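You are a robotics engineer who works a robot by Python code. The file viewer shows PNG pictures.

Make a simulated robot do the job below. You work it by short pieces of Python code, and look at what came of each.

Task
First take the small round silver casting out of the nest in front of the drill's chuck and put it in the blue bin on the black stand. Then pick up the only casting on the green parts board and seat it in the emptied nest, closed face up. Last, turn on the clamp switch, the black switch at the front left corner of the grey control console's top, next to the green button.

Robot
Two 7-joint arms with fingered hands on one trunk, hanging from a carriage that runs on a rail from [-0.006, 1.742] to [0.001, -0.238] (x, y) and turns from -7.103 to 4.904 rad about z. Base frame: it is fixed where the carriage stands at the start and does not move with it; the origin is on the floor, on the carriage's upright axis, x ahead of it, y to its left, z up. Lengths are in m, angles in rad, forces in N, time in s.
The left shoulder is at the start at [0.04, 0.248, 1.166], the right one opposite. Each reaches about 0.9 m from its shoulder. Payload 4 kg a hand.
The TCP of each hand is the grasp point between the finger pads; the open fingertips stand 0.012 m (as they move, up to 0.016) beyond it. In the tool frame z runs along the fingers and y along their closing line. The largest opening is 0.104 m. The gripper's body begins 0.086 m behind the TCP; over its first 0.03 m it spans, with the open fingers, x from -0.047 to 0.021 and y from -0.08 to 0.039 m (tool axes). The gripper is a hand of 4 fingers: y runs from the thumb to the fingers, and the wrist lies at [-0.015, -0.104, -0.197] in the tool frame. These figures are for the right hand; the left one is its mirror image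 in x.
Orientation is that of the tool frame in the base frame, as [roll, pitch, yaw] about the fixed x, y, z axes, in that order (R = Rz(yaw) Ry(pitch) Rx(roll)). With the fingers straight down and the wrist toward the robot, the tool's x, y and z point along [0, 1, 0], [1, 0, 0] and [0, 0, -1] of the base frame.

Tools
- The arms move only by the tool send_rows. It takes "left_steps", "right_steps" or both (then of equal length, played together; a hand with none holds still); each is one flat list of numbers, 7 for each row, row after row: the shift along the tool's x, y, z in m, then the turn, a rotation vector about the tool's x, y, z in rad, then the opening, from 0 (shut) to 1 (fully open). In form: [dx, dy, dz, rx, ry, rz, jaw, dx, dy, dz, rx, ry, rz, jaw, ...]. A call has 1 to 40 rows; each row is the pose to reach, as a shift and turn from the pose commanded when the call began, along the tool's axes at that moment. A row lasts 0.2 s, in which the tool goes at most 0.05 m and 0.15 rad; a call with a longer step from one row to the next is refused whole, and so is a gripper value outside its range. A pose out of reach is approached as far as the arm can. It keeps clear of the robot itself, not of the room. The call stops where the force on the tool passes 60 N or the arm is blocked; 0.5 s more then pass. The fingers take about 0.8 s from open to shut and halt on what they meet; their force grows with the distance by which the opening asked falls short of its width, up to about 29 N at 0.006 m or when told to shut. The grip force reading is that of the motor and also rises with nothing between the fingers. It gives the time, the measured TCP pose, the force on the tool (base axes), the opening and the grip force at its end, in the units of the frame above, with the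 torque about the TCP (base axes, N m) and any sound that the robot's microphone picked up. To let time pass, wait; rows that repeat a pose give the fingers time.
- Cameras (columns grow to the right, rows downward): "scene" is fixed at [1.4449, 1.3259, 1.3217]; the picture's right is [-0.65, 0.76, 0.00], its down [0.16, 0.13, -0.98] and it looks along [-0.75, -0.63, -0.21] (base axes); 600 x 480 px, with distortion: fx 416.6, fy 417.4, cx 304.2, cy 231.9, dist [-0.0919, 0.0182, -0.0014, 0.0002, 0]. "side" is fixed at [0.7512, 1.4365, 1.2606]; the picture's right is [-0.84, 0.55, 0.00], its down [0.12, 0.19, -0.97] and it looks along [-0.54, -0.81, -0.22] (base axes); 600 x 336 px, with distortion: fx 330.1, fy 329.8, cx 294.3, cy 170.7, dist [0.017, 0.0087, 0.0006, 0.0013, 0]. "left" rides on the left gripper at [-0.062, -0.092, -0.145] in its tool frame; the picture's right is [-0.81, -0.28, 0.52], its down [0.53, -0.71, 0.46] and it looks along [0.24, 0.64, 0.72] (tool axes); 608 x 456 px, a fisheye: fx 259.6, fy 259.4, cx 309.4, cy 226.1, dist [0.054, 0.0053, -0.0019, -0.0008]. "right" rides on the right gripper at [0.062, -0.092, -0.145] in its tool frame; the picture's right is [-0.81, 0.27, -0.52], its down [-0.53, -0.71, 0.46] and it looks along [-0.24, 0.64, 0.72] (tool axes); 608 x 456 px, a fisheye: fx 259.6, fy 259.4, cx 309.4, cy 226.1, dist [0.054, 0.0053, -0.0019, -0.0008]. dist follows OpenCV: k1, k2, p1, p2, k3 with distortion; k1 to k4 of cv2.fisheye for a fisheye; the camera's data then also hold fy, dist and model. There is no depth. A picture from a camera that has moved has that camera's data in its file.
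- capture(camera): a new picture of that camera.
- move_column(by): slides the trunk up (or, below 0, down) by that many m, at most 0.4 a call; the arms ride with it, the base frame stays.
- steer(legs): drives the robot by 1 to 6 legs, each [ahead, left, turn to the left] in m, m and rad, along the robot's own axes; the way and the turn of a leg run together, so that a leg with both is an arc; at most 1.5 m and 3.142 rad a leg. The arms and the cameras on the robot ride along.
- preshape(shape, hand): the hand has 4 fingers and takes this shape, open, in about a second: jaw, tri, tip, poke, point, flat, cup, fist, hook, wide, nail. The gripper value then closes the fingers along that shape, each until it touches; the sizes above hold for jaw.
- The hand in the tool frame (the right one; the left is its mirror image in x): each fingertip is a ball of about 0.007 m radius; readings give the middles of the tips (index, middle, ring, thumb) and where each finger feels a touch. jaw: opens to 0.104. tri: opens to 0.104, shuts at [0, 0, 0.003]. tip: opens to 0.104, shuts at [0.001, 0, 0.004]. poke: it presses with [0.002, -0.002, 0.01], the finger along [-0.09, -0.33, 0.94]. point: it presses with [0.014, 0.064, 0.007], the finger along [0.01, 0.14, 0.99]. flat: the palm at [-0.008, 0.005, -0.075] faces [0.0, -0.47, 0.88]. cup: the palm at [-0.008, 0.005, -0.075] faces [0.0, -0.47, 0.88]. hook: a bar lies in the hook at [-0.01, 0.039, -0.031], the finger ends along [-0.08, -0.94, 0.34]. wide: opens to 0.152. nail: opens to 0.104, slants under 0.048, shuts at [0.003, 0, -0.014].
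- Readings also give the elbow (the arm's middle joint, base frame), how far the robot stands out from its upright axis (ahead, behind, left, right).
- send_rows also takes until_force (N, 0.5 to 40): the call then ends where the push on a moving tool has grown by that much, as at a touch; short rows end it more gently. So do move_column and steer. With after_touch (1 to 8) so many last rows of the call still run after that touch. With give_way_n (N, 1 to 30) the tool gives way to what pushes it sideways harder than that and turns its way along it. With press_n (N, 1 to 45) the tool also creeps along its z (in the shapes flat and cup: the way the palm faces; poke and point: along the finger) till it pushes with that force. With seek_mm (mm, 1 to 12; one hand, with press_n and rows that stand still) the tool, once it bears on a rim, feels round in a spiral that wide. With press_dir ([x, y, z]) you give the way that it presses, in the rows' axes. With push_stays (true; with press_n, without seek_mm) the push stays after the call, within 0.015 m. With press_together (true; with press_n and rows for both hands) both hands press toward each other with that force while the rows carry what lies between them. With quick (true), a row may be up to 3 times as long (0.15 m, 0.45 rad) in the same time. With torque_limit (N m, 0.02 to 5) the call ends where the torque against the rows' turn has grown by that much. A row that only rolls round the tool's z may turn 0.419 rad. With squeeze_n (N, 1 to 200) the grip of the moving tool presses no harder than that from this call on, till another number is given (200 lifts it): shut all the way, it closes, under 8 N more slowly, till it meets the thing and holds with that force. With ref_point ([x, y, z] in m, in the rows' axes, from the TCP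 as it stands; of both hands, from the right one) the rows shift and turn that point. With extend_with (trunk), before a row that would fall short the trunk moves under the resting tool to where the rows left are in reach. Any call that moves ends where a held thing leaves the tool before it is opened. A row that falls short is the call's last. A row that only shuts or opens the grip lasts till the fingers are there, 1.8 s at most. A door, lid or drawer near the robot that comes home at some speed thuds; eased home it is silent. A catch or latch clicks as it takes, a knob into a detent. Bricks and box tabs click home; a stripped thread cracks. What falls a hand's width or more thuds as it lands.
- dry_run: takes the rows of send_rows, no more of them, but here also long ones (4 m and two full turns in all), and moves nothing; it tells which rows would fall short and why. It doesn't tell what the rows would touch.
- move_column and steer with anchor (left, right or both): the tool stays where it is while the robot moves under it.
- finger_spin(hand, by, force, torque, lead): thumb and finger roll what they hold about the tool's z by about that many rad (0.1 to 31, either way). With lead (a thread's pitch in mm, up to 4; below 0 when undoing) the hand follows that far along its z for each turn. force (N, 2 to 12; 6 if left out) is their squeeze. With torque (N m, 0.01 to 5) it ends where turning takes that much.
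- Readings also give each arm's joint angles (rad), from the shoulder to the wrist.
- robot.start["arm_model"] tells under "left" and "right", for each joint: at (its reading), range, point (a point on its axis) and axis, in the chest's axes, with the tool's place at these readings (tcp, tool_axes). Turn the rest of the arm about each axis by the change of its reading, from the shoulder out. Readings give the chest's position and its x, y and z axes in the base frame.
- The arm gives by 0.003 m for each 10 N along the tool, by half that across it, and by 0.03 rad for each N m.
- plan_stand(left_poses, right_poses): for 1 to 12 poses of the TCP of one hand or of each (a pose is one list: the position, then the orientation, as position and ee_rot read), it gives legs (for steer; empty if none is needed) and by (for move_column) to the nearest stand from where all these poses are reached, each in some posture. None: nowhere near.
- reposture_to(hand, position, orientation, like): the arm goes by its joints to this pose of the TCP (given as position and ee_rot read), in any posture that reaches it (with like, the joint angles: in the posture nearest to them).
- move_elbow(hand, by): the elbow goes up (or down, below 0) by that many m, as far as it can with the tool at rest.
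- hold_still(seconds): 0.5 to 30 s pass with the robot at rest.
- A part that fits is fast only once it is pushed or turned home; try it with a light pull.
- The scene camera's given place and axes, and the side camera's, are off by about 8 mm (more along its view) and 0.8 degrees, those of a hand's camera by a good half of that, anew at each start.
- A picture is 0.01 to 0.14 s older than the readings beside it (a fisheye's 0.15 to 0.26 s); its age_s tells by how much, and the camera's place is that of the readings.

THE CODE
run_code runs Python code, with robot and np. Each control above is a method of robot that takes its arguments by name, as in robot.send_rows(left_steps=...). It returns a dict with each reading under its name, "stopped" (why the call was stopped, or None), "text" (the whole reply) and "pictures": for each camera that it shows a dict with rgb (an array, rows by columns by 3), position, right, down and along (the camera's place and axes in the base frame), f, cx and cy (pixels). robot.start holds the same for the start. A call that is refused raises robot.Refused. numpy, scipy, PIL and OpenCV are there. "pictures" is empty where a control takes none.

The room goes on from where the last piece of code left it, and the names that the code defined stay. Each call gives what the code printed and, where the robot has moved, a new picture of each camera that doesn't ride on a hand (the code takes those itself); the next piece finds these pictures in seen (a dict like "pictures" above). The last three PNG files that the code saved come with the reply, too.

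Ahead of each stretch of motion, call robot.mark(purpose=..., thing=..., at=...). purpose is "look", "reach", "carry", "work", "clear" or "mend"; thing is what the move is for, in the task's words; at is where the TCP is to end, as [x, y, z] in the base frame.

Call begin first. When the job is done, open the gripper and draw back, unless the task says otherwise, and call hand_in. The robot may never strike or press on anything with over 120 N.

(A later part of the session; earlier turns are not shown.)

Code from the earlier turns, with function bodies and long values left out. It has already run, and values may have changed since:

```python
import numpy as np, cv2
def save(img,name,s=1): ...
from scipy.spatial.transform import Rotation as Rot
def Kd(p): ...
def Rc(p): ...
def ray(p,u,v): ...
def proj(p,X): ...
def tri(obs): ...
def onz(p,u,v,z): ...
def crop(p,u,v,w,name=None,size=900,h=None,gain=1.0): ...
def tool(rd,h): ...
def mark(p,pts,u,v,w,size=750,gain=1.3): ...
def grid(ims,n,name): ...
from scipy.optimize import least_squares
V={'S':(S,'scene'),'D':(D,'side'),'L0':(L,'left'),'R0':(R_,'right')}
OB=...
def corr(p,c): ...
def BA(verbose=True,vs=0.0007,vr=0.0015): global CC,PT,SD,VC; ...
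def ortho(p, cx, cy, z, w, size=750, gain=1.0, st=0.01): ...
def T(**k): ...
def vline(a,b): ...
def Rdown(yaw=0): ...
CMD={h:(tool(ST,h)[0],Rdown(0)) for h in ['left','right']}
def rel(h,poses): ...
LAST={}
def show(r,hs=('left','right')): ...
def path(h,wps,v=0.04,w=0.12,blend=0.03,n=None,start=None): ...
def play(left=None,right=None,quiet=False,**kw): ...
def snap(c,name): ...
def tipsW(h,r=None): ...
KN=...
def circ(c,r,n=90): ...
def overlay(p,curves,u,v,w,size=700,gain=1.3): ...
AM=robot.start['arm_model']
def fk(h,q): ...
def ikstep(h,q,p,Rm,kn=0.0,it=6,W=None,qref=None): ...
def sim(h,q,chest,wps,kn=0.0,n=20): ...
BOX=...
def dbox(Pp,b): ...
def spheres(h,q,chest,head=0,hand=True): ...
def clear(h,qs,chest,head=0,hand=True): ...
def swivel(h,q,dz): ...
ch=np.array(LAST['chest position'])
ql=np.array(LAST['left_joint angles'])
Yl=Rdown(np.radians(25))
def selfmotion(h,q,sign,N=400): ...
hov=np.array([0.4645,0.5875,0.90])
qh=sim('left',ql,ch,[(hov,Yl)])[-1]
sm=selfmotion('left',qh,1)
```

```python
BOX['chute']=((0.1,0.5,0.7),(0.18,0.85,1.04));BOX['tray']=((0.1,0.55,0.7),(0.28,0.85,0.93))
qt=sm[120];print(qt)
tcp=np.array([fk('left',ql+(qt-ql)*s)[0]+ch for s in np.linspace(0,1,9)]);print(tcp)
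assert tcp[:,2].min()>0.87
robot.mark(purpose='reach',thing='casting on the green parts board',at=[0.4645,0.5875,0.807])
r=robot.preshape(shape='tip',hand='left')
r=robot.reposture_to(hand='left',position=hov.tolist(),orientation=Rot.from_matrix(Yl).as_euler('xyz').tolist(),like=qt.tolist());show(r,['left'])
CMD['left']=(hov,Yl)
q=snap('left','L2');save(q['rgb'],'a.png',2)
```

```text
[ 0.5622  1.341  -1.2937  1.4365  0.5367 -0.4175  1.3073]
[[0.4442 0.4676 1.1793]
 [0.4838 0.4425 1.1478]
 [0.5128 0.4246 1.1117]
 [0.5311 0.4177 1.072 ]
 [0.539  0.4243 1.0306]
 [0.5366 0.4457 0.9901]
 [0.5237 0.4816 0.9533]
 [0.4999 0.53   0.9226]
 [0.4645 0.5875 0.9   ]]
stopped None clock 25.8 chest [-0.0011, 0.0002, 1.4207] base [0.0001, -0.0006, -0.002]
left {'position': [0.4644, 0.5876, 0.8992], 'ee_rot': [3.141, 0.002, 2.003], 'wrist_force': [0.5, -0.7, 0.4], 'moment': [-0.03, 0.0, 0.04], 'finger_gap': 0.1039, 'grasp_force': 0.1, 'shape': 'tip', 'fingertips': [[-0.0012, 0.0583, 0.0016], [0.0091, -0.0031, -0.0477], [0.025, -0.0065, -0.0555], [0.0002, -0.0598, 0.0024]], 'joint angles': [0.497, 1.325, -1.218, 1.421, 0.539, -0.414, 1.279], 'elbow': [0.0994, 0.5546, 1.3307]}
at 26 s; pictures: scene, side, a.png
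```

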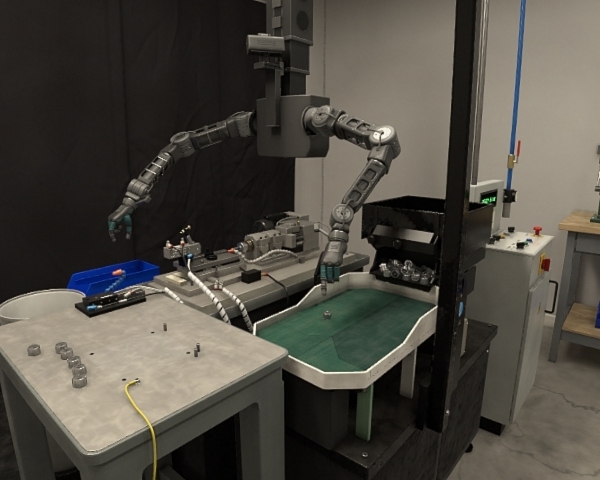

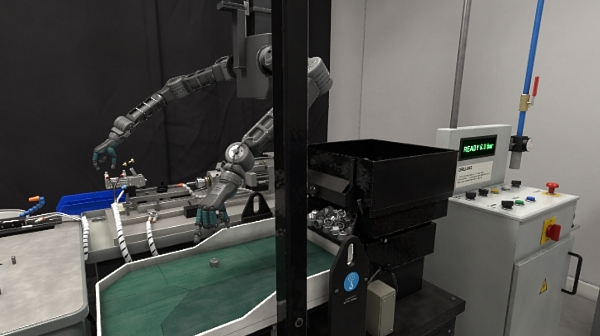

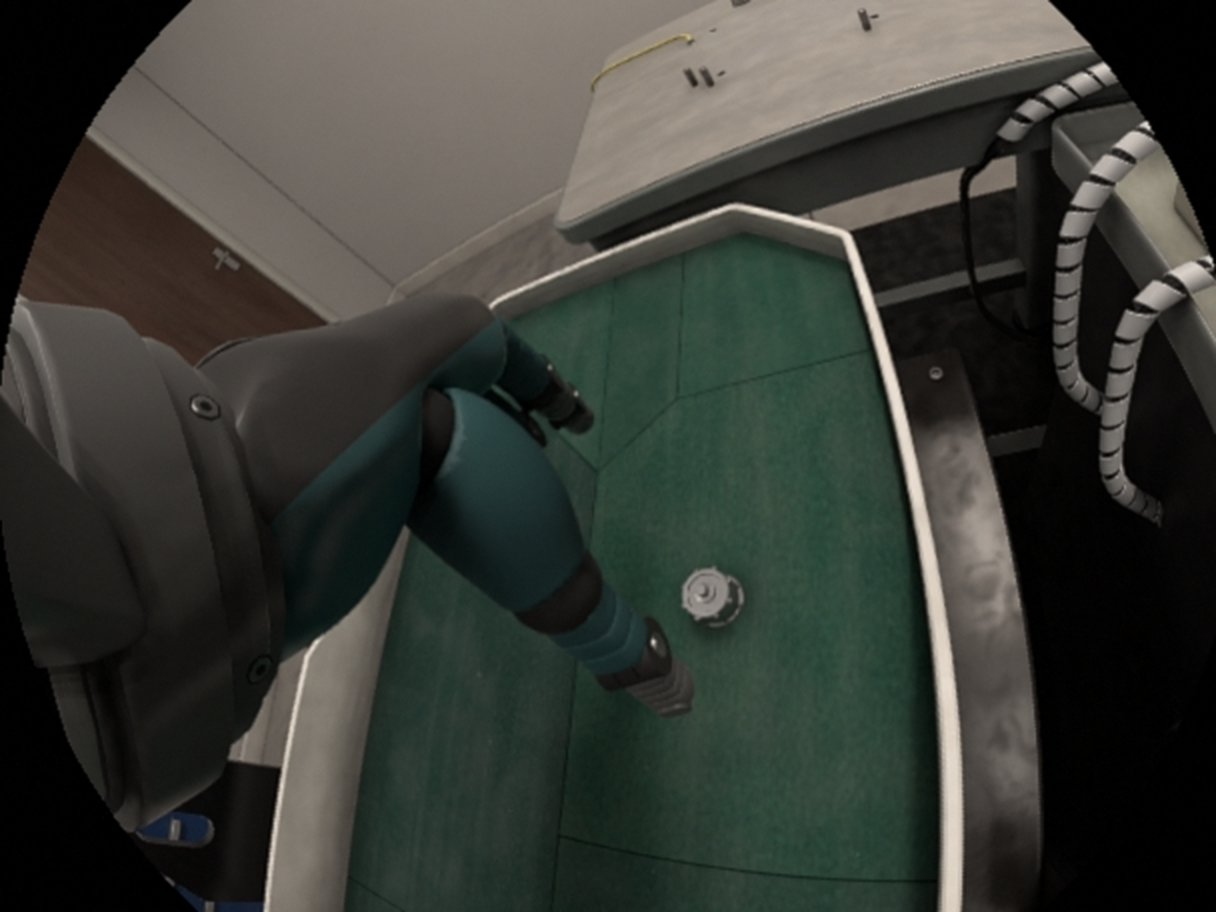

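```python
q=VC['L2'];pp=np.vstack([np.array(list(PT.values())),tipsW('left')])
for n in PT:
    uv=proj(q,PT[n])[0]
    if 0<uv[0]<608 and 0<uv[1]<456: print(n,uv.round(1))
grid([mark(q,pp,356,298,22,700,1.3),mark(q,pp,390,140,75,700,1.5),mark(q,pp,390,30,55,700,1.2),mark(q,pp,305,210,45,700,1.7)],2,'a.png')
grid([crop(VC['R7'],217,328,16,size=700),ortho(VC['L2'],0.4645,0.5875,0.809,0.025,size=700,st=0.005,gain=1.3)],2,'b.png')
```

```text
boardtop [354. 292.]
h2 [438.1   6.8]
h3 [357.4  13.9]
h4 [361.8  34.9]
pin1 [433.3   8.2]
rimA [424.  113.9]
rimB [369.1 100.8]
rimC [249.9 147.7]
seam [340.3 196.3]
at 26 s; pictures: a.png, b.png
```

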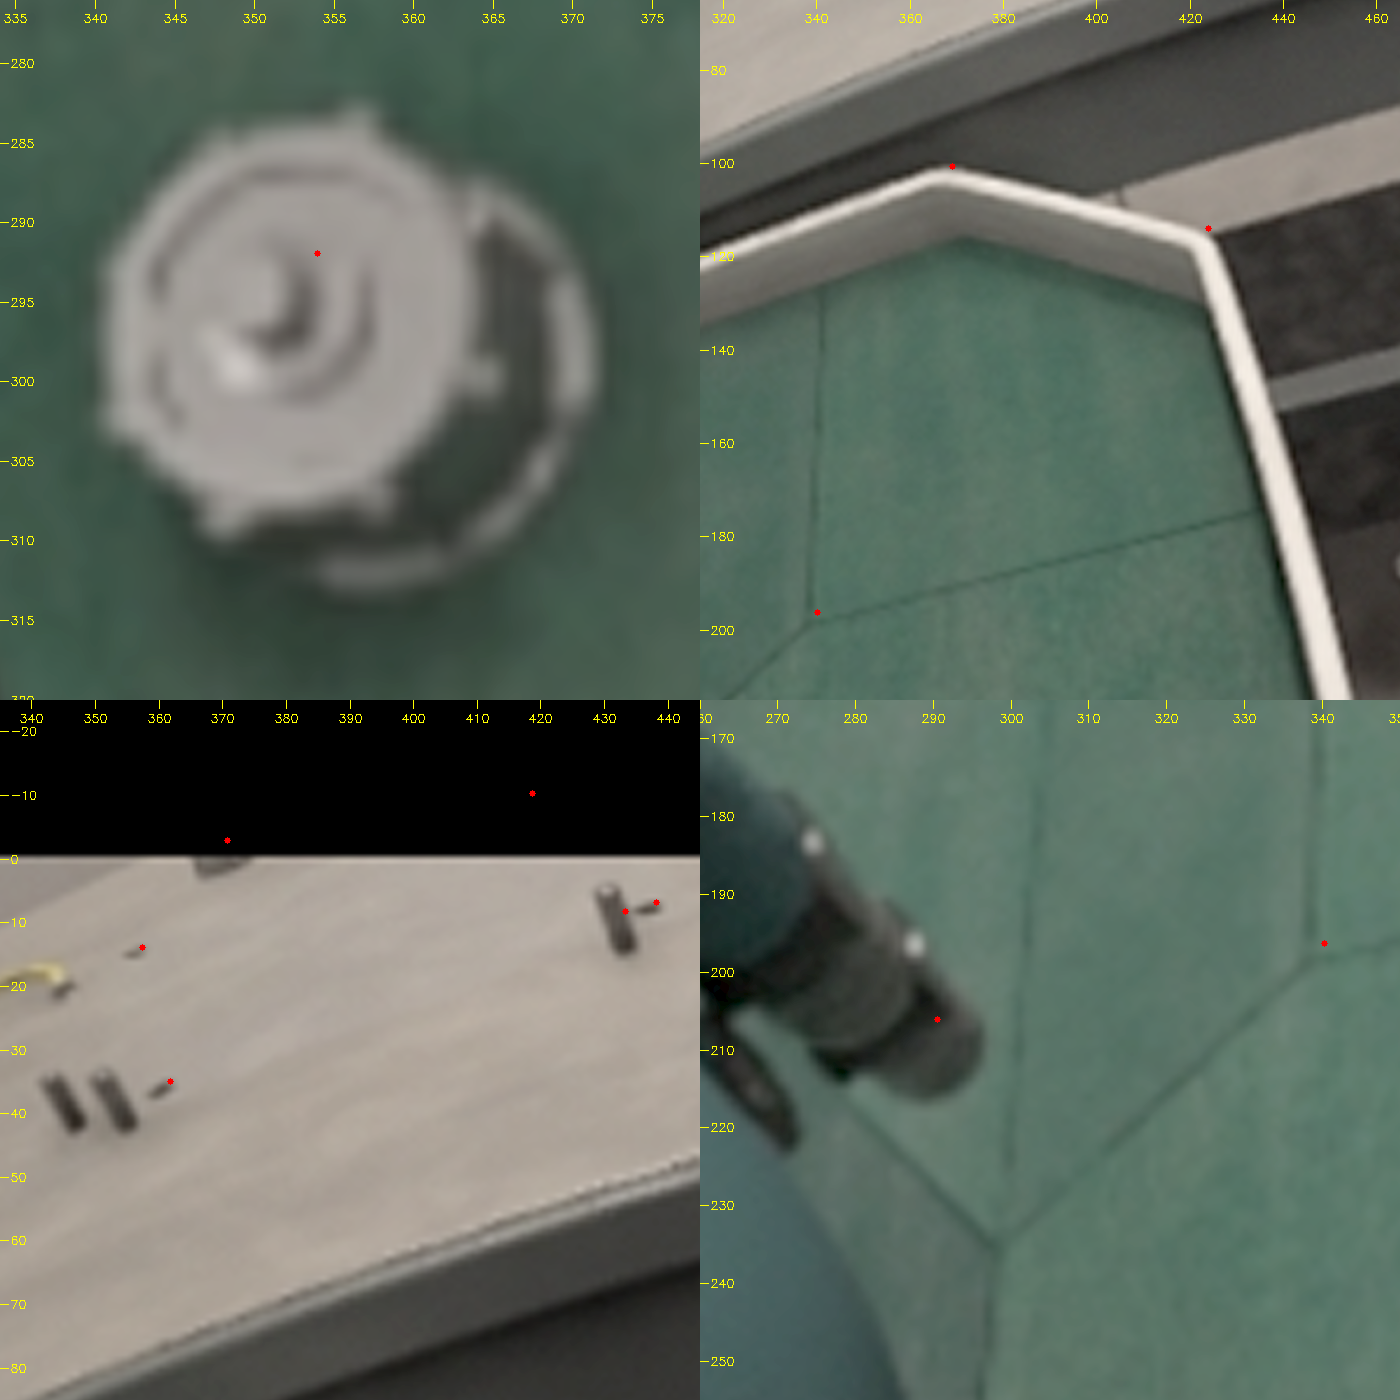

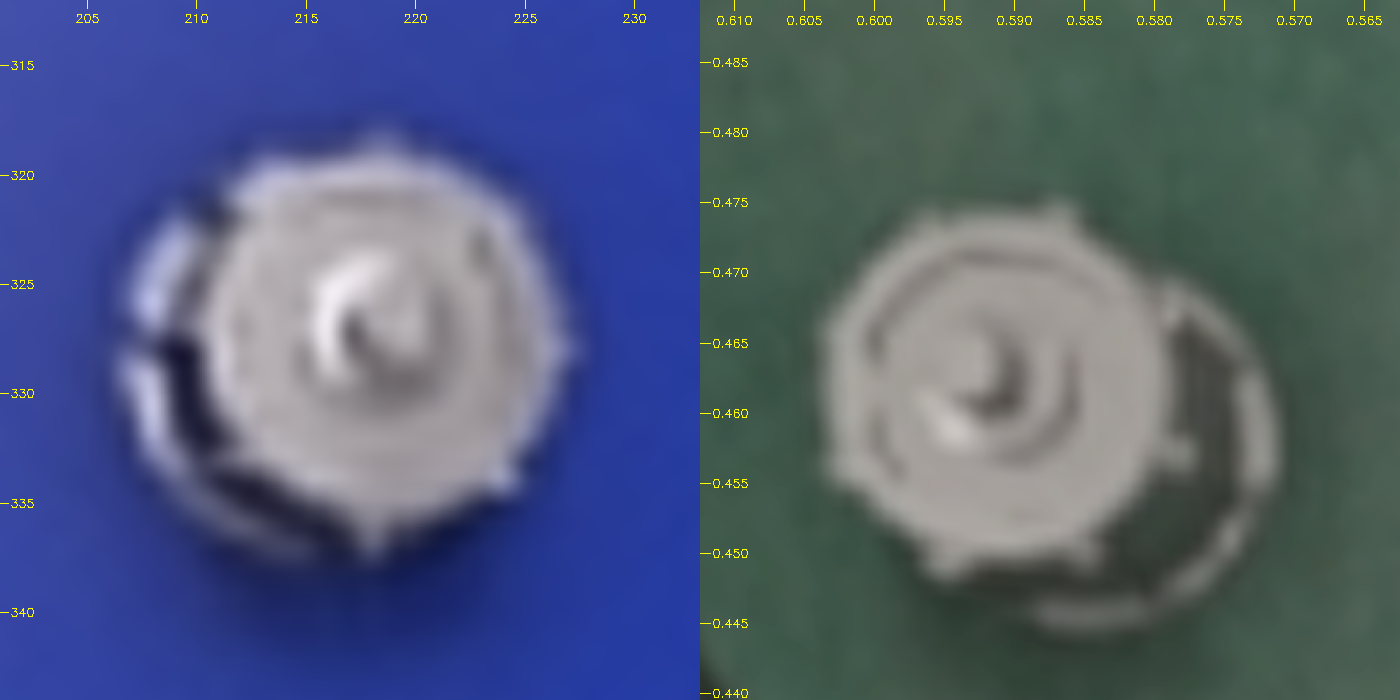

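```python
add={'h2':(436.8,7.9),'h3':(356.1,14.9),'h4':(360.1,36.3),'pin1':(431.8,9.5),'rimA':(423,116.8),'rimB':(367.5,103),'seam':(338.6,198.3),'boardtop':(349.7,294.2)}
for n,uv in add.items(): OB[n]['L2']=uv
OB['boardtop']['L0']=(351.1,344.2);OB['boardtop']['S']=(327,310.7,1);OB['boardtop']['D']=(213.8,257.8,1)
OB['boardface']={'L0':(351.8,345),'L2':(352.3,295.8),'S':(326.8,312.6,1),'D':(213.7,260,1)}
OB['seam2']={'L2':(298.3,235.3),'S':(331.5,336,1.5)}
del OB['seam2'];del OB['binF']
tw=tipsW('left');KN+=[(tw[0],'L2',(289.5,209.8),1)]
for v in ['R2','R3','R4','R5','R6','R7','L1']: V.pop(v,None)
VCold=dict(VC)
BA(verbose=False,vs=0.001,vr=0.003);VC={**VCold,**VC}
print(CC)
for n in ['nesttop','boardtop','boardface','seam']: print(n,PT[n],(SD[n]*1000).round(1))
print(VC['L2']['position']-corr(V['L2'][0],CC['left'])['position'])
bx,by,bz=PT['boardface']
cv=[circ((bx,by,bz),0.012),circ((bx,by,bz-0.016),0.0143),circ((bx,by,bz-0.018),0.0143)]
grid([overlay(VC['L2'],cv,356,298,22),overlay(VC['D'],cv,214,262,10)],2,'a.png')
ch=np.array(LAST['chest position']);ql=np.array(LAST['left_joint angles'])
for yw in (2.5,47.5):
    Yp=Rdown(np.radians(yw));Yn=Rdown(np.radians(22.5))
    qs=sim('left',ql,ch,[((bx,by,0.84),Yp),((bx,by,0.807),Yp)],n=8)
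    q2=sim('left',qs[-1],ch,[((bx,by,0.88),Yp),((0.47,0.35,1.0),Yn),((0.485,0.033,1.0),Yn),((0.485,0.033,0.907),Yn)],n=8)
    print(yw,clear('left',qs,ch),qs[-1].round(2),clear('left',q2,ch,hand=False),q2[-1].round(2))
```

```text
{'scene': array([ 0.0028, -0.002 ,  0.002 ,  0.0004, -0.0035, -0.0054]), 'side': array([ 0.0047,  0.0015, -0.0047,  0.0125, -0.003 , -0.0056]), 'left': array([ 0.0006,  0.0087, -0.0029, -0.0033,  0.0037,  0.005 ]), 'right': array([ 0.0048, -0.0042,  0.0124, -0.0031,  0.0023, -0.0034])}
nesttop [0.485  0.0332 0.9143] [0.9 0.8 1.4]
boardtop [0.464  0.5886 0.8169] [1.2 1.2 2.2]
boardface [0.4639 0.5889 0.8102] [1.2 1.2 2.2]
seam [0.5985 0.6169 0.7931] [1.4 1.2 1.6]
[ 0.001  -0.0004  0.0001]
2.5 {'hopper': 0.084, 'lug': 0.102, 'chute': 0.083, 'tray': 0.053} [ 1.    1.01 -2.23  0.93  1.18  0.22  0.77] {'hopper': 0.087, 'drill': 0.054, 'clamp': 0.075, 'lug': 0.104, 'chute': 0.086, 'tray': 0.06} [ 0.73  0.33 -1.45  1.55  0.13 -1.47  1.73]
47.5 {'hopper': 0.053, 'lug': 0.095, 'chute': 0.062, 'tray': 0.075} [ 0.43  1.03 -1.15  1.12  0.33 -0.61  1.67] {'hopper': 0.056, 'drill': 0.054, 'clamp': 0.075, 'lug': 0.099, 'chute': 0.067, 'tray': 0.08} [ 0.64  0.31 -1.34  1.55  0.05 -1.48  1.65]
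at 26 s; pictures: a.png
```

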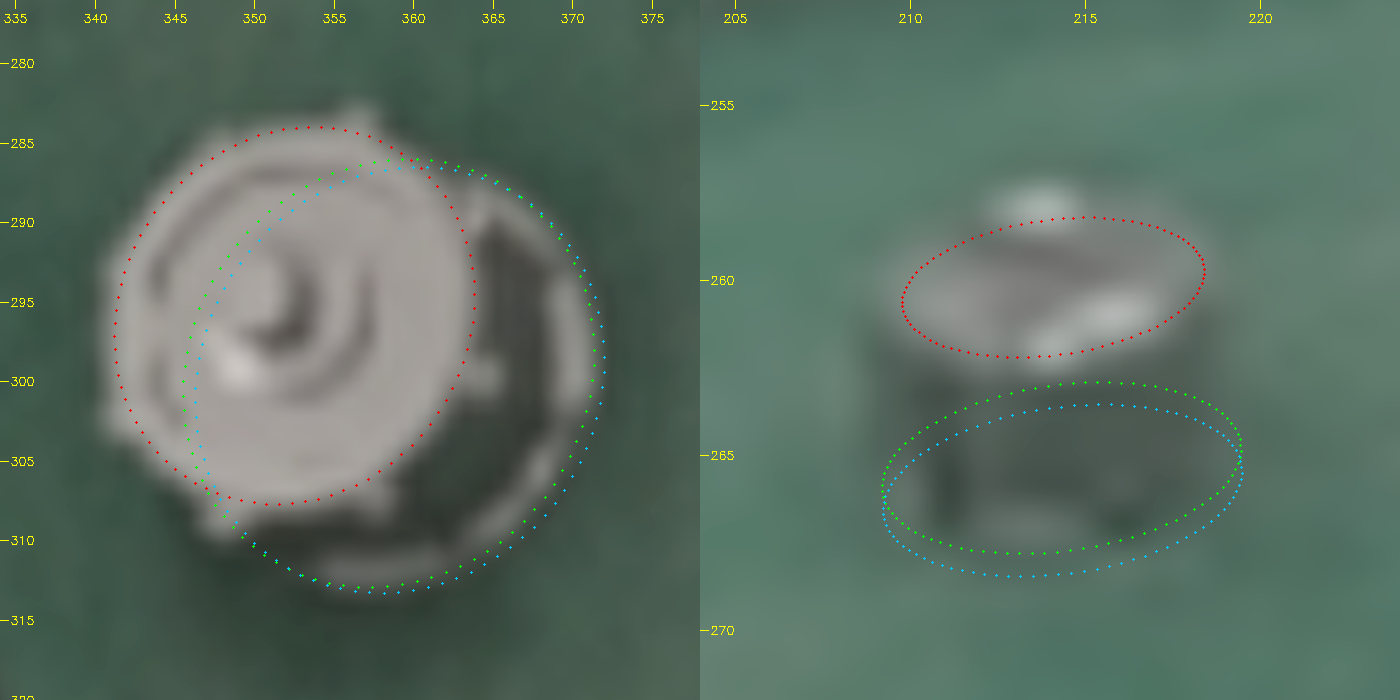

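```python
Yp=Rdown(np.radians(47.5))
ps=path('left',[((bx,by,0.84),Yp,0.42),((bx,by,0.809),Yp,0.40)],v=0.016,w=0.13,blend=0)
r=play(left=ps)
q=snap('left','L3');d=corr(robot.capture(camera='side')['pictures']['side'],CC['side'])
cv=[circ((bx,by,bz),0.012),circ((bx,by,bz-0.018),0.0143)]
grid([overlay(q,cv+[tipsW('left')],315,275,55,gain=1.6),overlay(d,cv+[tipsW('left')],214,255,22,gain=1.6)],2,'a.png')
```

```text
stopped None clock 27.8 chest [0.0006, -0.0002, 1.4211] base [0.0001, -0.0006, -0.002]
left {'position': [0.4645, 0.5895, 0.8095], 'ee_rot': [3.141, 0.0, 2.4], 'wrist_force': [0.4, -0.3, 0.3], 'moment': [-0.02, 0.01, -0.02], 'finger_gap': 0.0414, 'grasp_force': 0.1, 'shape': 'tip', 'fingertips': [[0.0001, 0.0281, 0.0042], [0.0086, -0.0037, -0.0474], [0.025, -0.0065, -0.0555], [0.0002, -0.0277, 0.0022]], 'joint angles': [0.445, 1.038, -1.171, 1.134, 0.339, -0.613, 1.681], 'elbow': [0.1327, 0.5143, 1.2556]}
{"left joints allow a turn about the tool's z of": [1.396, -1.396]}
at 28 s; pictures: scene, side, a.png
```

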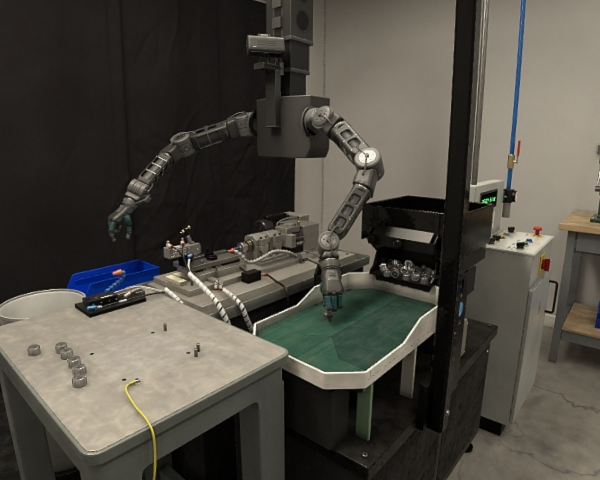

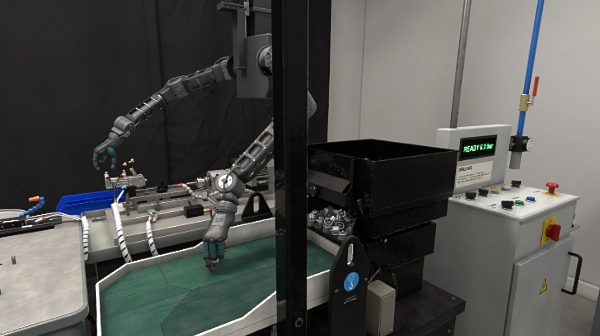

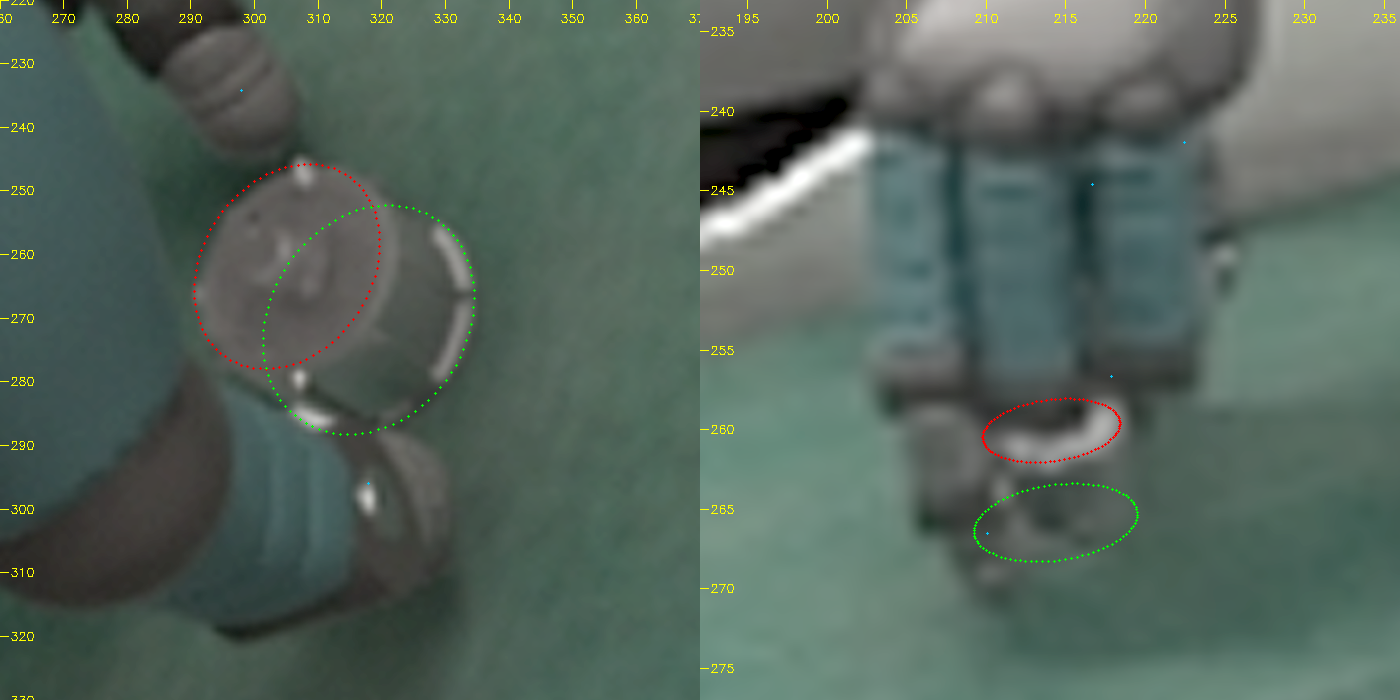

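```python
p,Rm=CMD['left']
r=play(left=[(p,Rm,0.0)],squeeze_n=10)
q=snap('left','L4')
grid([overlay(q,cv+[tipsW('left')],315,270,45,gain=1.6)],1,'a.png')
```

```text
stopped None clock 29.2 chest [0.0006, -0.0002, 1.421] base [0.0001, -0.0006, -0.002]
left {'position': [0.4645, 0.5892, 0.8096], 'ee_rot': [3.142, -0.001, 2.4], 'wrist_force': [0.3, 0.7, 0.4], 'mean force': [0.16, -0.14, 0.05], 'moment': [0.0, -0.02, -0.03], 'finger_gap': 0.025, 'grasp_force': 9.8, 'shape': 'tip', 'fingertips': [[-0.0012, 0.0168, 0.0036], [0.0087, -0.0042, -0.049], [0.0249, -0.0069, -0.0571], [0.0003, -0.021, 0.0022]], 'touch': [[-0.0011, 0.0122, 0.004], None, None, [-0.0002, -0.0148, 0.0033]], 'joint angles': [0.445, 1.038, -1.171, 1.134, 0.339, -0.613, 1.681], 'elbow': [0.1327, 0.5143, 1.2556]}
{"left joints allow a turn about the tool's z of": [1.396, -1.396]}
at 29 s; pictures: scene, side, a.png
```

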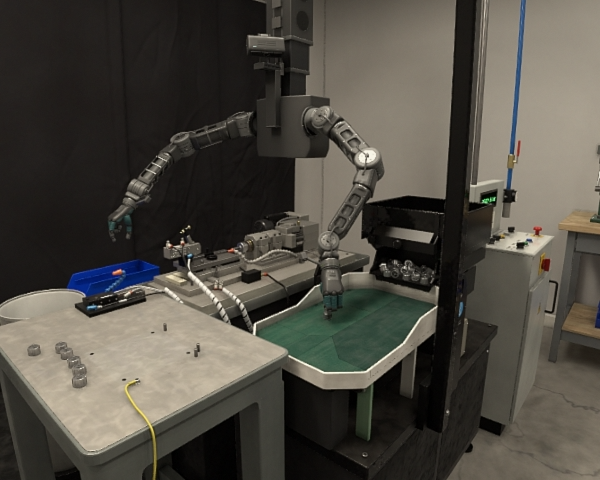

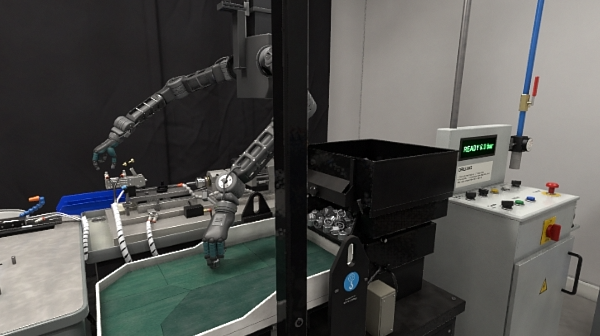

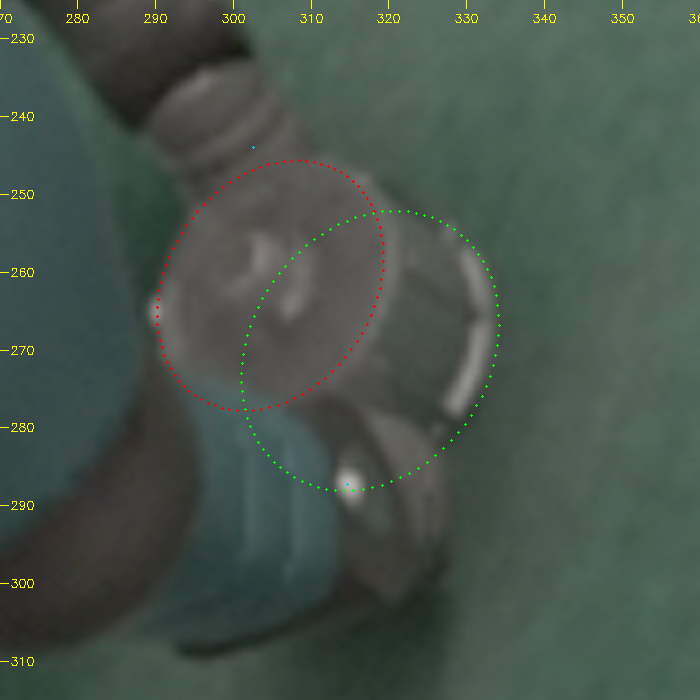

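```python
robot.mark(purpose='carry',thing='casting from the green board to the nest',at=[0.486,0.033,0.908])
Yn=Rdown(np.radians(25))
off=np.array([-0.0006,-0.0013,0]);NEST=np.array([0.4851,0.0331,0.9085])
tgt=NEST-Yn@off;print(tgt)
ps=path('left',[((bx,by,0.87),Yp,0),((0.462,0.40,0.975),Rdown(np.radians(38)),0),((0.468,0.13,1.0),Yn,0),((tgt[0],tgt[1],0.985),Yn,0),((tgt[0],tgt[1],0.94),Yn,0)],v=0.04,blend=0.03)
qs=sim('left',np.array(LAST['left_joint angles']),np.array(LAST['chest position']),[(p,Rm) for p,Rm,_ in ps],n=2)
print(len(ps),clear('left',qs,ch));print(np.array([p for p,_,_ in ps]))
r=play(left=ps)
q=snap('left','L5');save(q['rgb'],'b.png',2)
d=corr(robot.capture(camera='side')['pictures']['side'],CC['side'])
cvn=[circ((NEST[0],NEST[1],0.897),0.0215),circ((NEST[0],NEST[1],0.897),0.0155)]
grid([overlay(q,cvn+[tipsW('left')],325,275,50,gain=1.8),overlay(d,cvn+[tipsW('left')],161,180,22,gain=1.6)],2,'a.png')
```

```text
[0.486  0.0342 0.9085]
20 {'hopper': 0.057, 'drill': 0.071, 'clamp': 0.016, 'lug': 0.098, 'chute': 0.067, 'tray': 0.079}
[[0.4639 0.5888 0.8223]
 [0.4639 0.5873 0.8499]
 [0.4638 0.5708 0.8782]
 [0.4634 0.5392 0.8976]
 [0.4631 0.506  0.9161]
 [0.4627 0.4727 0.9346]
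 [0.4624 0.4395 0.953 ]
 [0.4622 0.4057 0.9696]
 [0.4627 0.3692 0.9776]
 [0.4635 0.3314 0.9813]
 [0.4644 0.2936 0.9849]
 [0.4652 0.2557 0.9884]
 [0.466  0.2179 0.9919]
 [0.4669 0.18   0.9954]
 [0.4683 0.1423 0.9981]
 [0.4729 0.105  0.9959]
 [0.4796 0.0684 0.99  ]
 [0.4848 0.0405 0.9763]
 [0.4859 0.0347 0.9529]
 [0.486  0.0342 0.94  ]]
stopped None clock 33.6 chest [0.0006, -0.0002, 1.4206] base [0.0001, -0.0006, -0.002]
left {'position': [0.4859, 0.0351, 0.9403], 'ee_rot': [-3.139, 0.005, 2.009], 'wrist_force': [-0.1, -0.1, -0.3], 'moment': [-0.01, -0.01, 0.03], 'finger_gap': 0.0231, 'grasp_force': 9.8, 'shape': 'tip', 'fingertips': [[-0.0012, 0.0168, 0.0036], [0.0094, -0.0019, -0.0584], [0.0245, -0.0049, -0.0666], [0.0003, -0.021, 0.0022]], 'touch': [[-0.0008, 0.0118, 0.0039], None, None, [0.0005, -0.0156, 0.0037]], 'joint angles': [0.675, 0.33, -1.328, 1.634, 0.091, -1.578, 1.67], 'elbow': [0.244, 0.3242, 1.1779]}
{"left joints allow a turn about the tool's z of": [1.571, -1.571]}
at 34 s; pictures: scene, side, b.png, a.png
```

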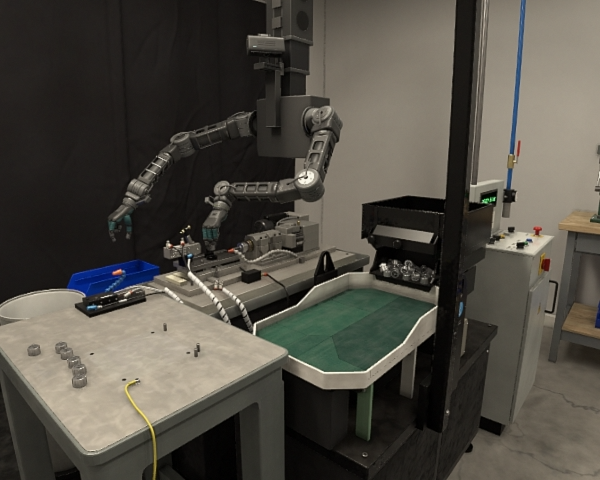

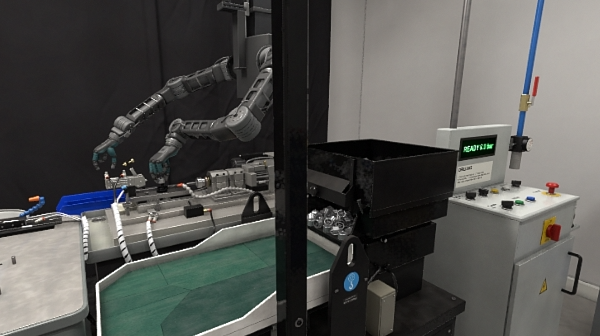

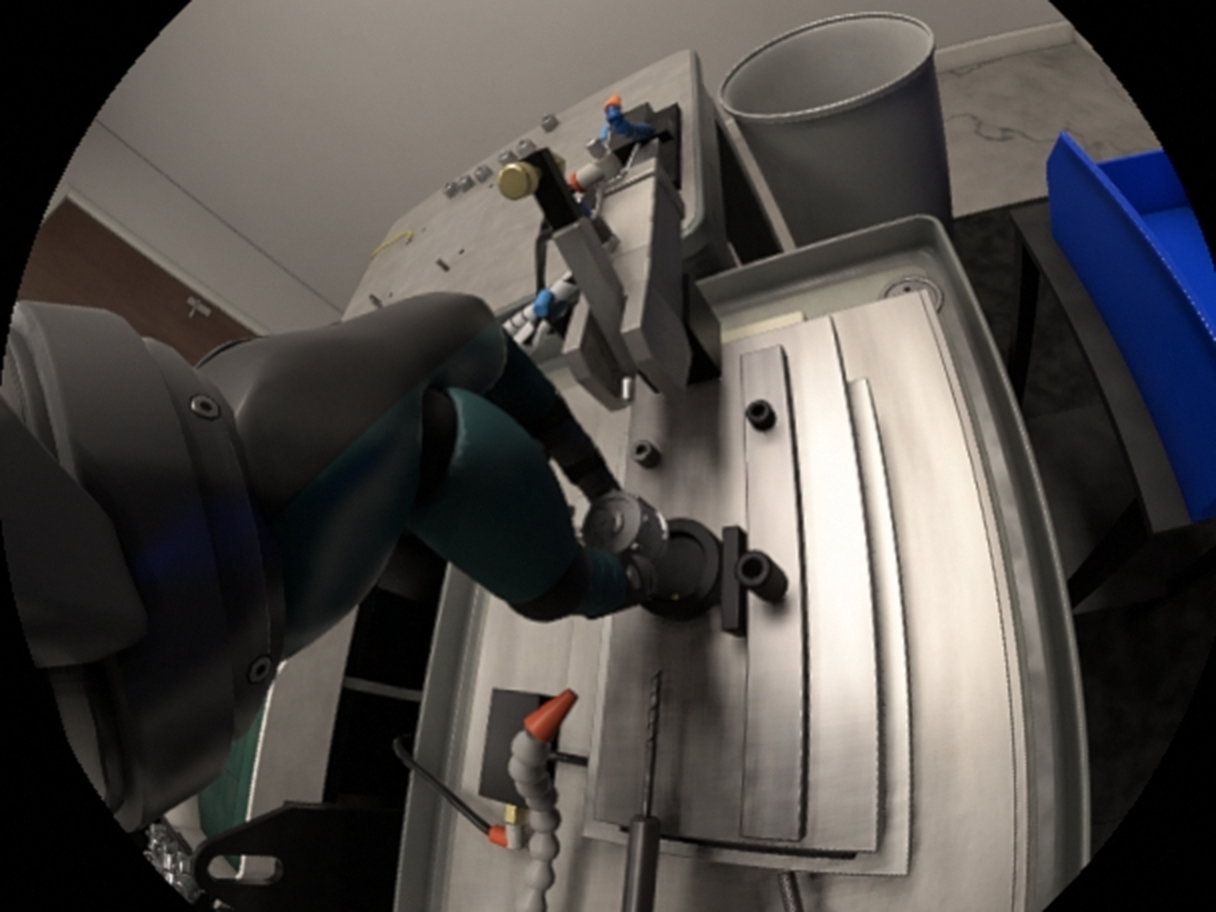

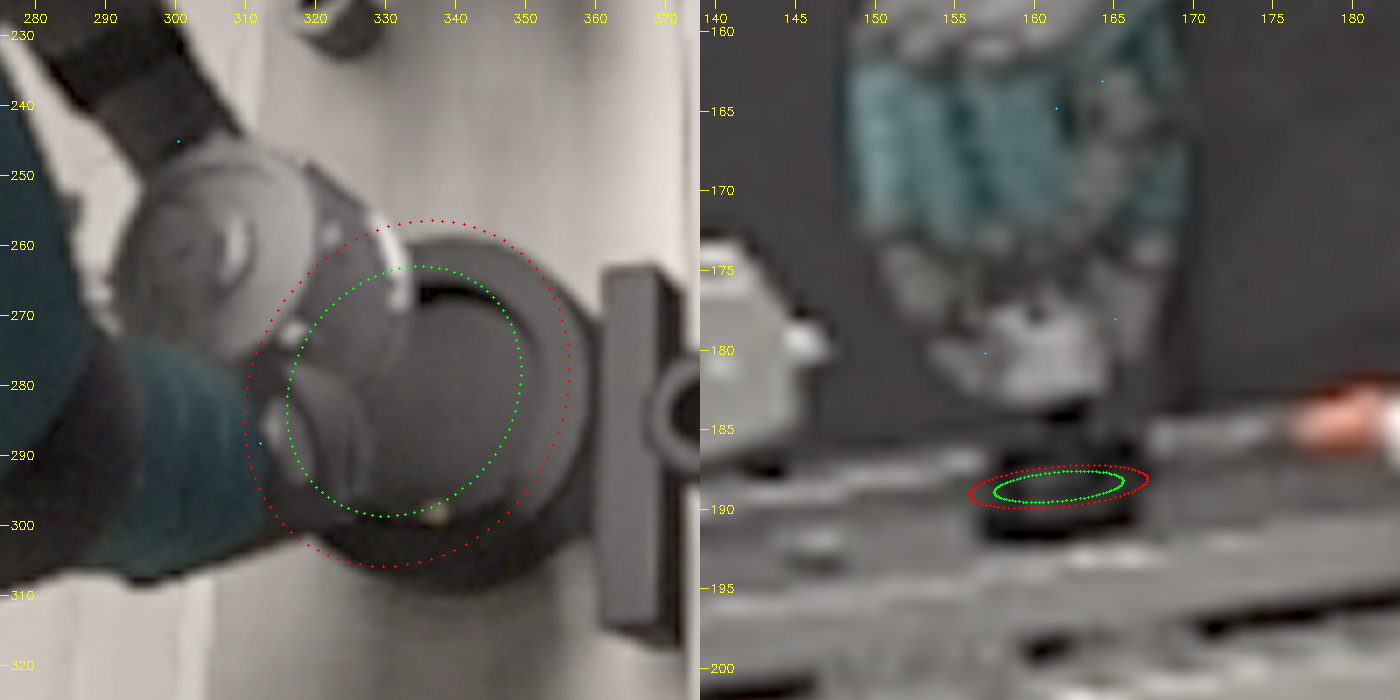

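```python
q=VC['L5'];pp=np.array(list(PT.values()))
for n in PT:
    uv=proj(q,PT[n])[0]
    if 0<uv[0]<608 and 0<uv[1]<456: print(n,uv.round(1))
grid([mark(q,pp,350,240,60,700,1.6),mark(q,pp,290,380,60,700,1.4),mark(q,pp,250,110,65,700,1.4),crop(q,325,277,42,size=700,gain=2.2)],2,'a.png')
grid([crop(VC['R1'],235,355,45,size=700,gain=1.4),crop(VC['R4'],290,320,110,size=700,gain=1.6)],2,'b.png')
```

```text
nesttop [322.3 274.3]
boardtop [137.4 308.6]
nozzle [280.8 345.1]
blue [268.  147.7]
bolt [372.6 281.5]
bolt2 [374.7 202. ]
bolt3 [314.6 221.9]
h1 [243.4  91.2]
h2 [228.4 123.9]
h3 [209.5 113.4]
h4 [192.8 146. ]
pin1 [218.8 130.6]
c1 [272.7  59.8]
c6 [223.7  93.3]
boxA [265.8 346.1]
boxB [259.3 404.1]
boxC [262.2 347.3]
boxD [255.4 396.6]
boxE [242.4 343.3]
org [245.7 418.1]
org2 [303.8  48.8]
plA [288.4 113.2]
plW [296.1  86.4]
rimA [181.4 224.3]
rimB [175.8 206.3]
rimC [141.  220.8]
seam [155.3 262.4]
brass [252.9  83.9]
fitA [290.7  66.2]
fitB [281.7  96.1]
binA [529.3  62.8]
binB [605.5  48. ]
binE [596.9 259.6]
boardface [139.7 309.4]
at 34 s; pictures: a.png, b.png
```

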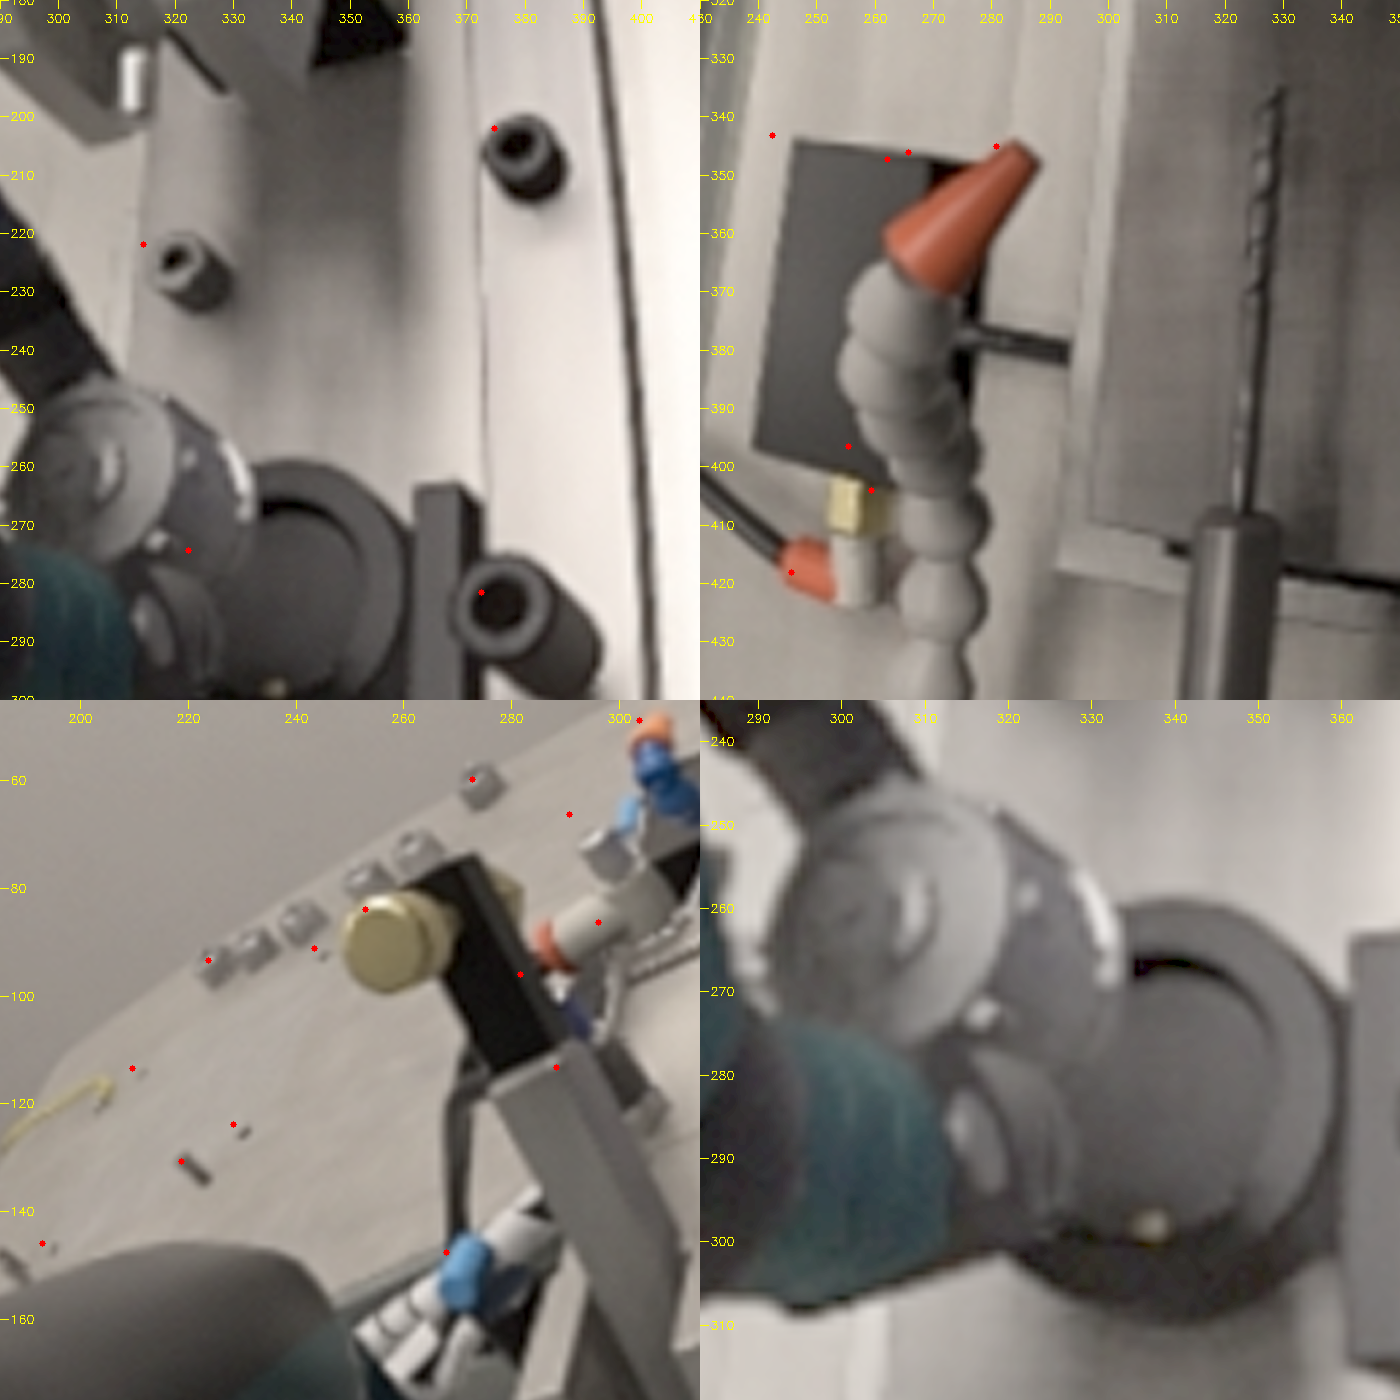

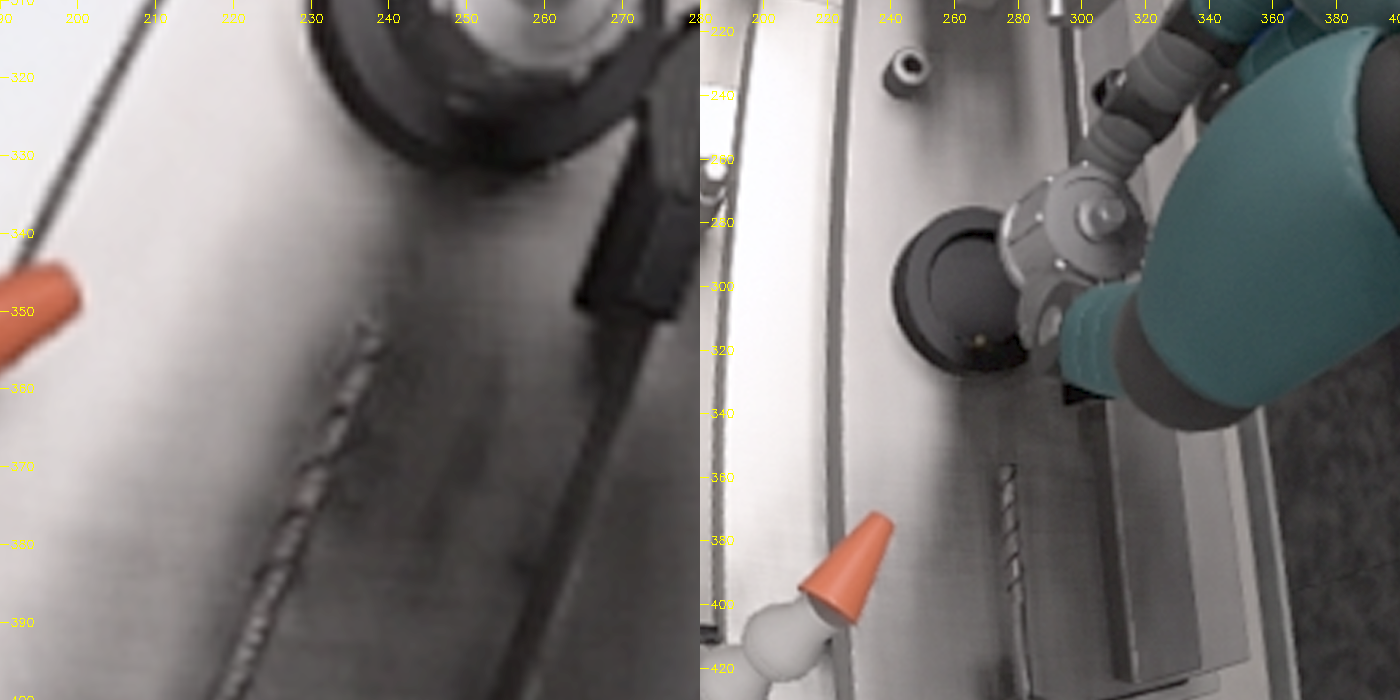

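```python
add={'nozzle':(286.2,346.2),'blue':(271.5,151),'bolt':(376.3,283.6),'bolt2':(378.3,204.9),'bolt3':(320.3,224.4),'h1':(245,92.4),'h2':(230.2,125.3),'h3':(211.2,114.3),'h4':(194.8,147),'pin1':(221.3,132.3),'c1':(274.5,61.3),'c6':(225,94.5),'boxE':(246,344),'brass':(257.5,89.7,1),'fitA':(296.3,72.5,1)}
for n,uv in add.items(): OB[n]['L5']=uv
OB['drilltip']={'R0':(191.5,383),'L0':(601.5,178,1),'R1':(237.5,351),'L5':(328.8,335),'R4':(277,356)}
OB['bpin']={'R4':(267.8,316.7),'L5':(337.3,298)}
OB['bolt3']['R4']=(246.2,230.5);OB['nozzle']['R4']=(237.5,372.7)
V['R4']=(None,'right')
# undo the correction on the stored view R4
def uncorr(q,c):
    p=dict(q);R1=Rc(q);R0=R1@Rot.from_rotvec(c[3:6]).as_matrix().T
    p['position']=q['position']-R0@c[:3];p['right'],p['down'],p['along']=R0.T;return p
V['R4']=(uncorr(VC['R4'],np.array([.0043,-.0044,.0124,*np.radians([-0.21,0.29,-0.15])])),'right')
V.pop('L3',None);L4raw=V.pop('L4')[0]
VCold=dict(VC)
BA(verbose=True,vs=0.0012,vr=0.003);VC={**VCold,**VC}
for n in ['nesttop','boardface','bpin','drilltip','bolt','bolt2','bolt3']: print(n,PT[n],(SD[n]*1000).round(1))
print('L5 shift',VC['L5']['position']-corr(V['L5'][0],CC['left'])['position'],'L2',VC['L2']['position']-corr(V['L2'][0],CC['left'])['position'])
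def fitcirc(p,uvs,z,r=None):
    X=np.array([onz(p,u,v,z)[:2] for u,v in uvs])
    f=lambda a:np.linalg.norm(X-a[:2],axis=1)-(r if r else a[2])
    s=least_squares(f,np.r_[X.mean(0),0.015][:2 if r else 3]);return s.x,np.abs(s.fun).max()
ringout=[(335,259.6),(341,258.8),(347,260),(353,264),(358,271),(359.3,279),(358,288),(354.5,295)]
ringin=[(335,266),(341,265.6),(346,267.5),(350.3,272),(352.3,278),(352,284)]
face=[(307,245),(313,246.3),(317.3,250),(319.6,256),(319.6,262),(317.5,268),(313.5,274),(292,262),(293.3,256.5),(297,251),(302,247)]
for z in (0.895,0.897,0.899): print('ring',z,fitcirc(VC['L5'],ringout,z),fitcirc(VC['L5'],ringout,z,0.0215),fitcirc(VC['L5'],ringin,z,0.0155))
for z in (0.939,0.941,0.943): print('face',z,fitcirc(VC['L5'],face,z))
```

```text
scene [ 3.1 -2.4  1. ] [-0.   -0.21 -0.37]
side [ 5.1  0.6 -5.6] [ 0.67 -0.18 -0.37]
left [-0.1  7.4 -4. ] [-0.24  0.08  0.33]
right [ 5.2 -3.9 13.5] [-0.14  0.03 -0.18]
('S', 'known', array([ 0.4, -0.2]))
('S', 'known', array([ 0.7, -0.3]))
('S', 'known', array([-0.3, -0.7]))
('S', 'known', array([0.9, 0.5]))
('S', 'known', array([1. , 0.4]))
('S', 'known', array([0.4, 0.9]))
('S', 'known', array([ 0.1, -0.4]))
('S', 'known', array([-0.3, -0.5]))
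('D', 'known', array([0.4, 0.3]))
('D', 'known', array([-0.2, -0.2]))
('D', 'known', array([-0.2, -0.1]))
('D', 'known', array([-1. , -0.2]))
('D', 'known', array([ 0.3, -0.2]))
('D', 'known', array([-0.3, -0.6]))
('L0', 'known', array([-0.2,  1. ]))
('L0', 'known', array([1. , 0.6]))
('L0', 'known', array([-1.8, -6.5]))
('R0', 'boxA', array([-1.2, -0.1]))
('R0', 'known', array([0.1, 0.7]))
('R0', 'known', array([ 0.1, -0.1]))
('R0', 'known', array([0.8, 1.2]))
('R0', 'known', array([ 2.4, -4.2]))
('R1', 'drilltip', array([0.8, 1.2]))
('R1', 'known', array([-0.1, -1.1]))
('L2', 'known', array([ 0.2, -0.1]))
('L5', 'fitA', array([-1.2, -2.3]))
cost 69.56662388757478
nesttop [0.4853 0.0332 0.9137] [0.9 0.7 1.4]
boardface [0.4639 0.5895 0.81  ] [1.2 1.2 2.2]
bpin [0.4728 0.0336 0.8924] [0.9 0.7 1.3]
drilltip [0.4406 0.0334 0.9043] [0.8 0.7 1.2]
bolt [ 0.4738 -0.0094  0.9202] [0.9 0.7 1.4]
bolt2 [ 0.547  -0.0086  0.906 ] [1.  0.7 1.3]
bolt3 [0.5463 0.0541 0.8964] [0.9 0.6 1.2]
L5 shift [0.0001 0.0007 0.0028] L2 [ 0.0007 -0.0007 -0.0009]
ring 0.895 (array([0.4863, 0.0343, 0.0213]), np.float64(0.0001215716776770924)) (array([0.4862, 0.0345]), np.float64(0.00018962965502808057)) (array([0.486 , 0.0347]), np.float64(0.0001629390247432881))
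ring 0.897 (array([0.4856, 0.0333, 0.0211]), np.float64(0.0001203043333772337)) (array([0.4854, 0.0338]), np.float64(0.00028999491826013635)) (array([0.4852, 0.0338]), np.float64(0.0002062876250157504))
ring 0.899 (array([0.485 , 0.0323, 0.0208]), np.float64(0.000119036989043593)) (array([0.4846, 0.033 ]), np.float64(0.00038751661765722145)) (array([0.4844, 0.0329]), np.float64(0.00024836443243629776))
face 0.939 (array([0.4896, 0.0383, 0.0126]), np.float64(0.0006804664199033406))
face 0.941 (array([0.4887, 0.0369, 0.0125]), np.float64(0.0006712617652552058))
face 0.943 (array([0.4877, 0.0356, 0.0123]), np.float64(0.000662057110578141))
at 34 s; pictures: none, as the robot has not moved
```

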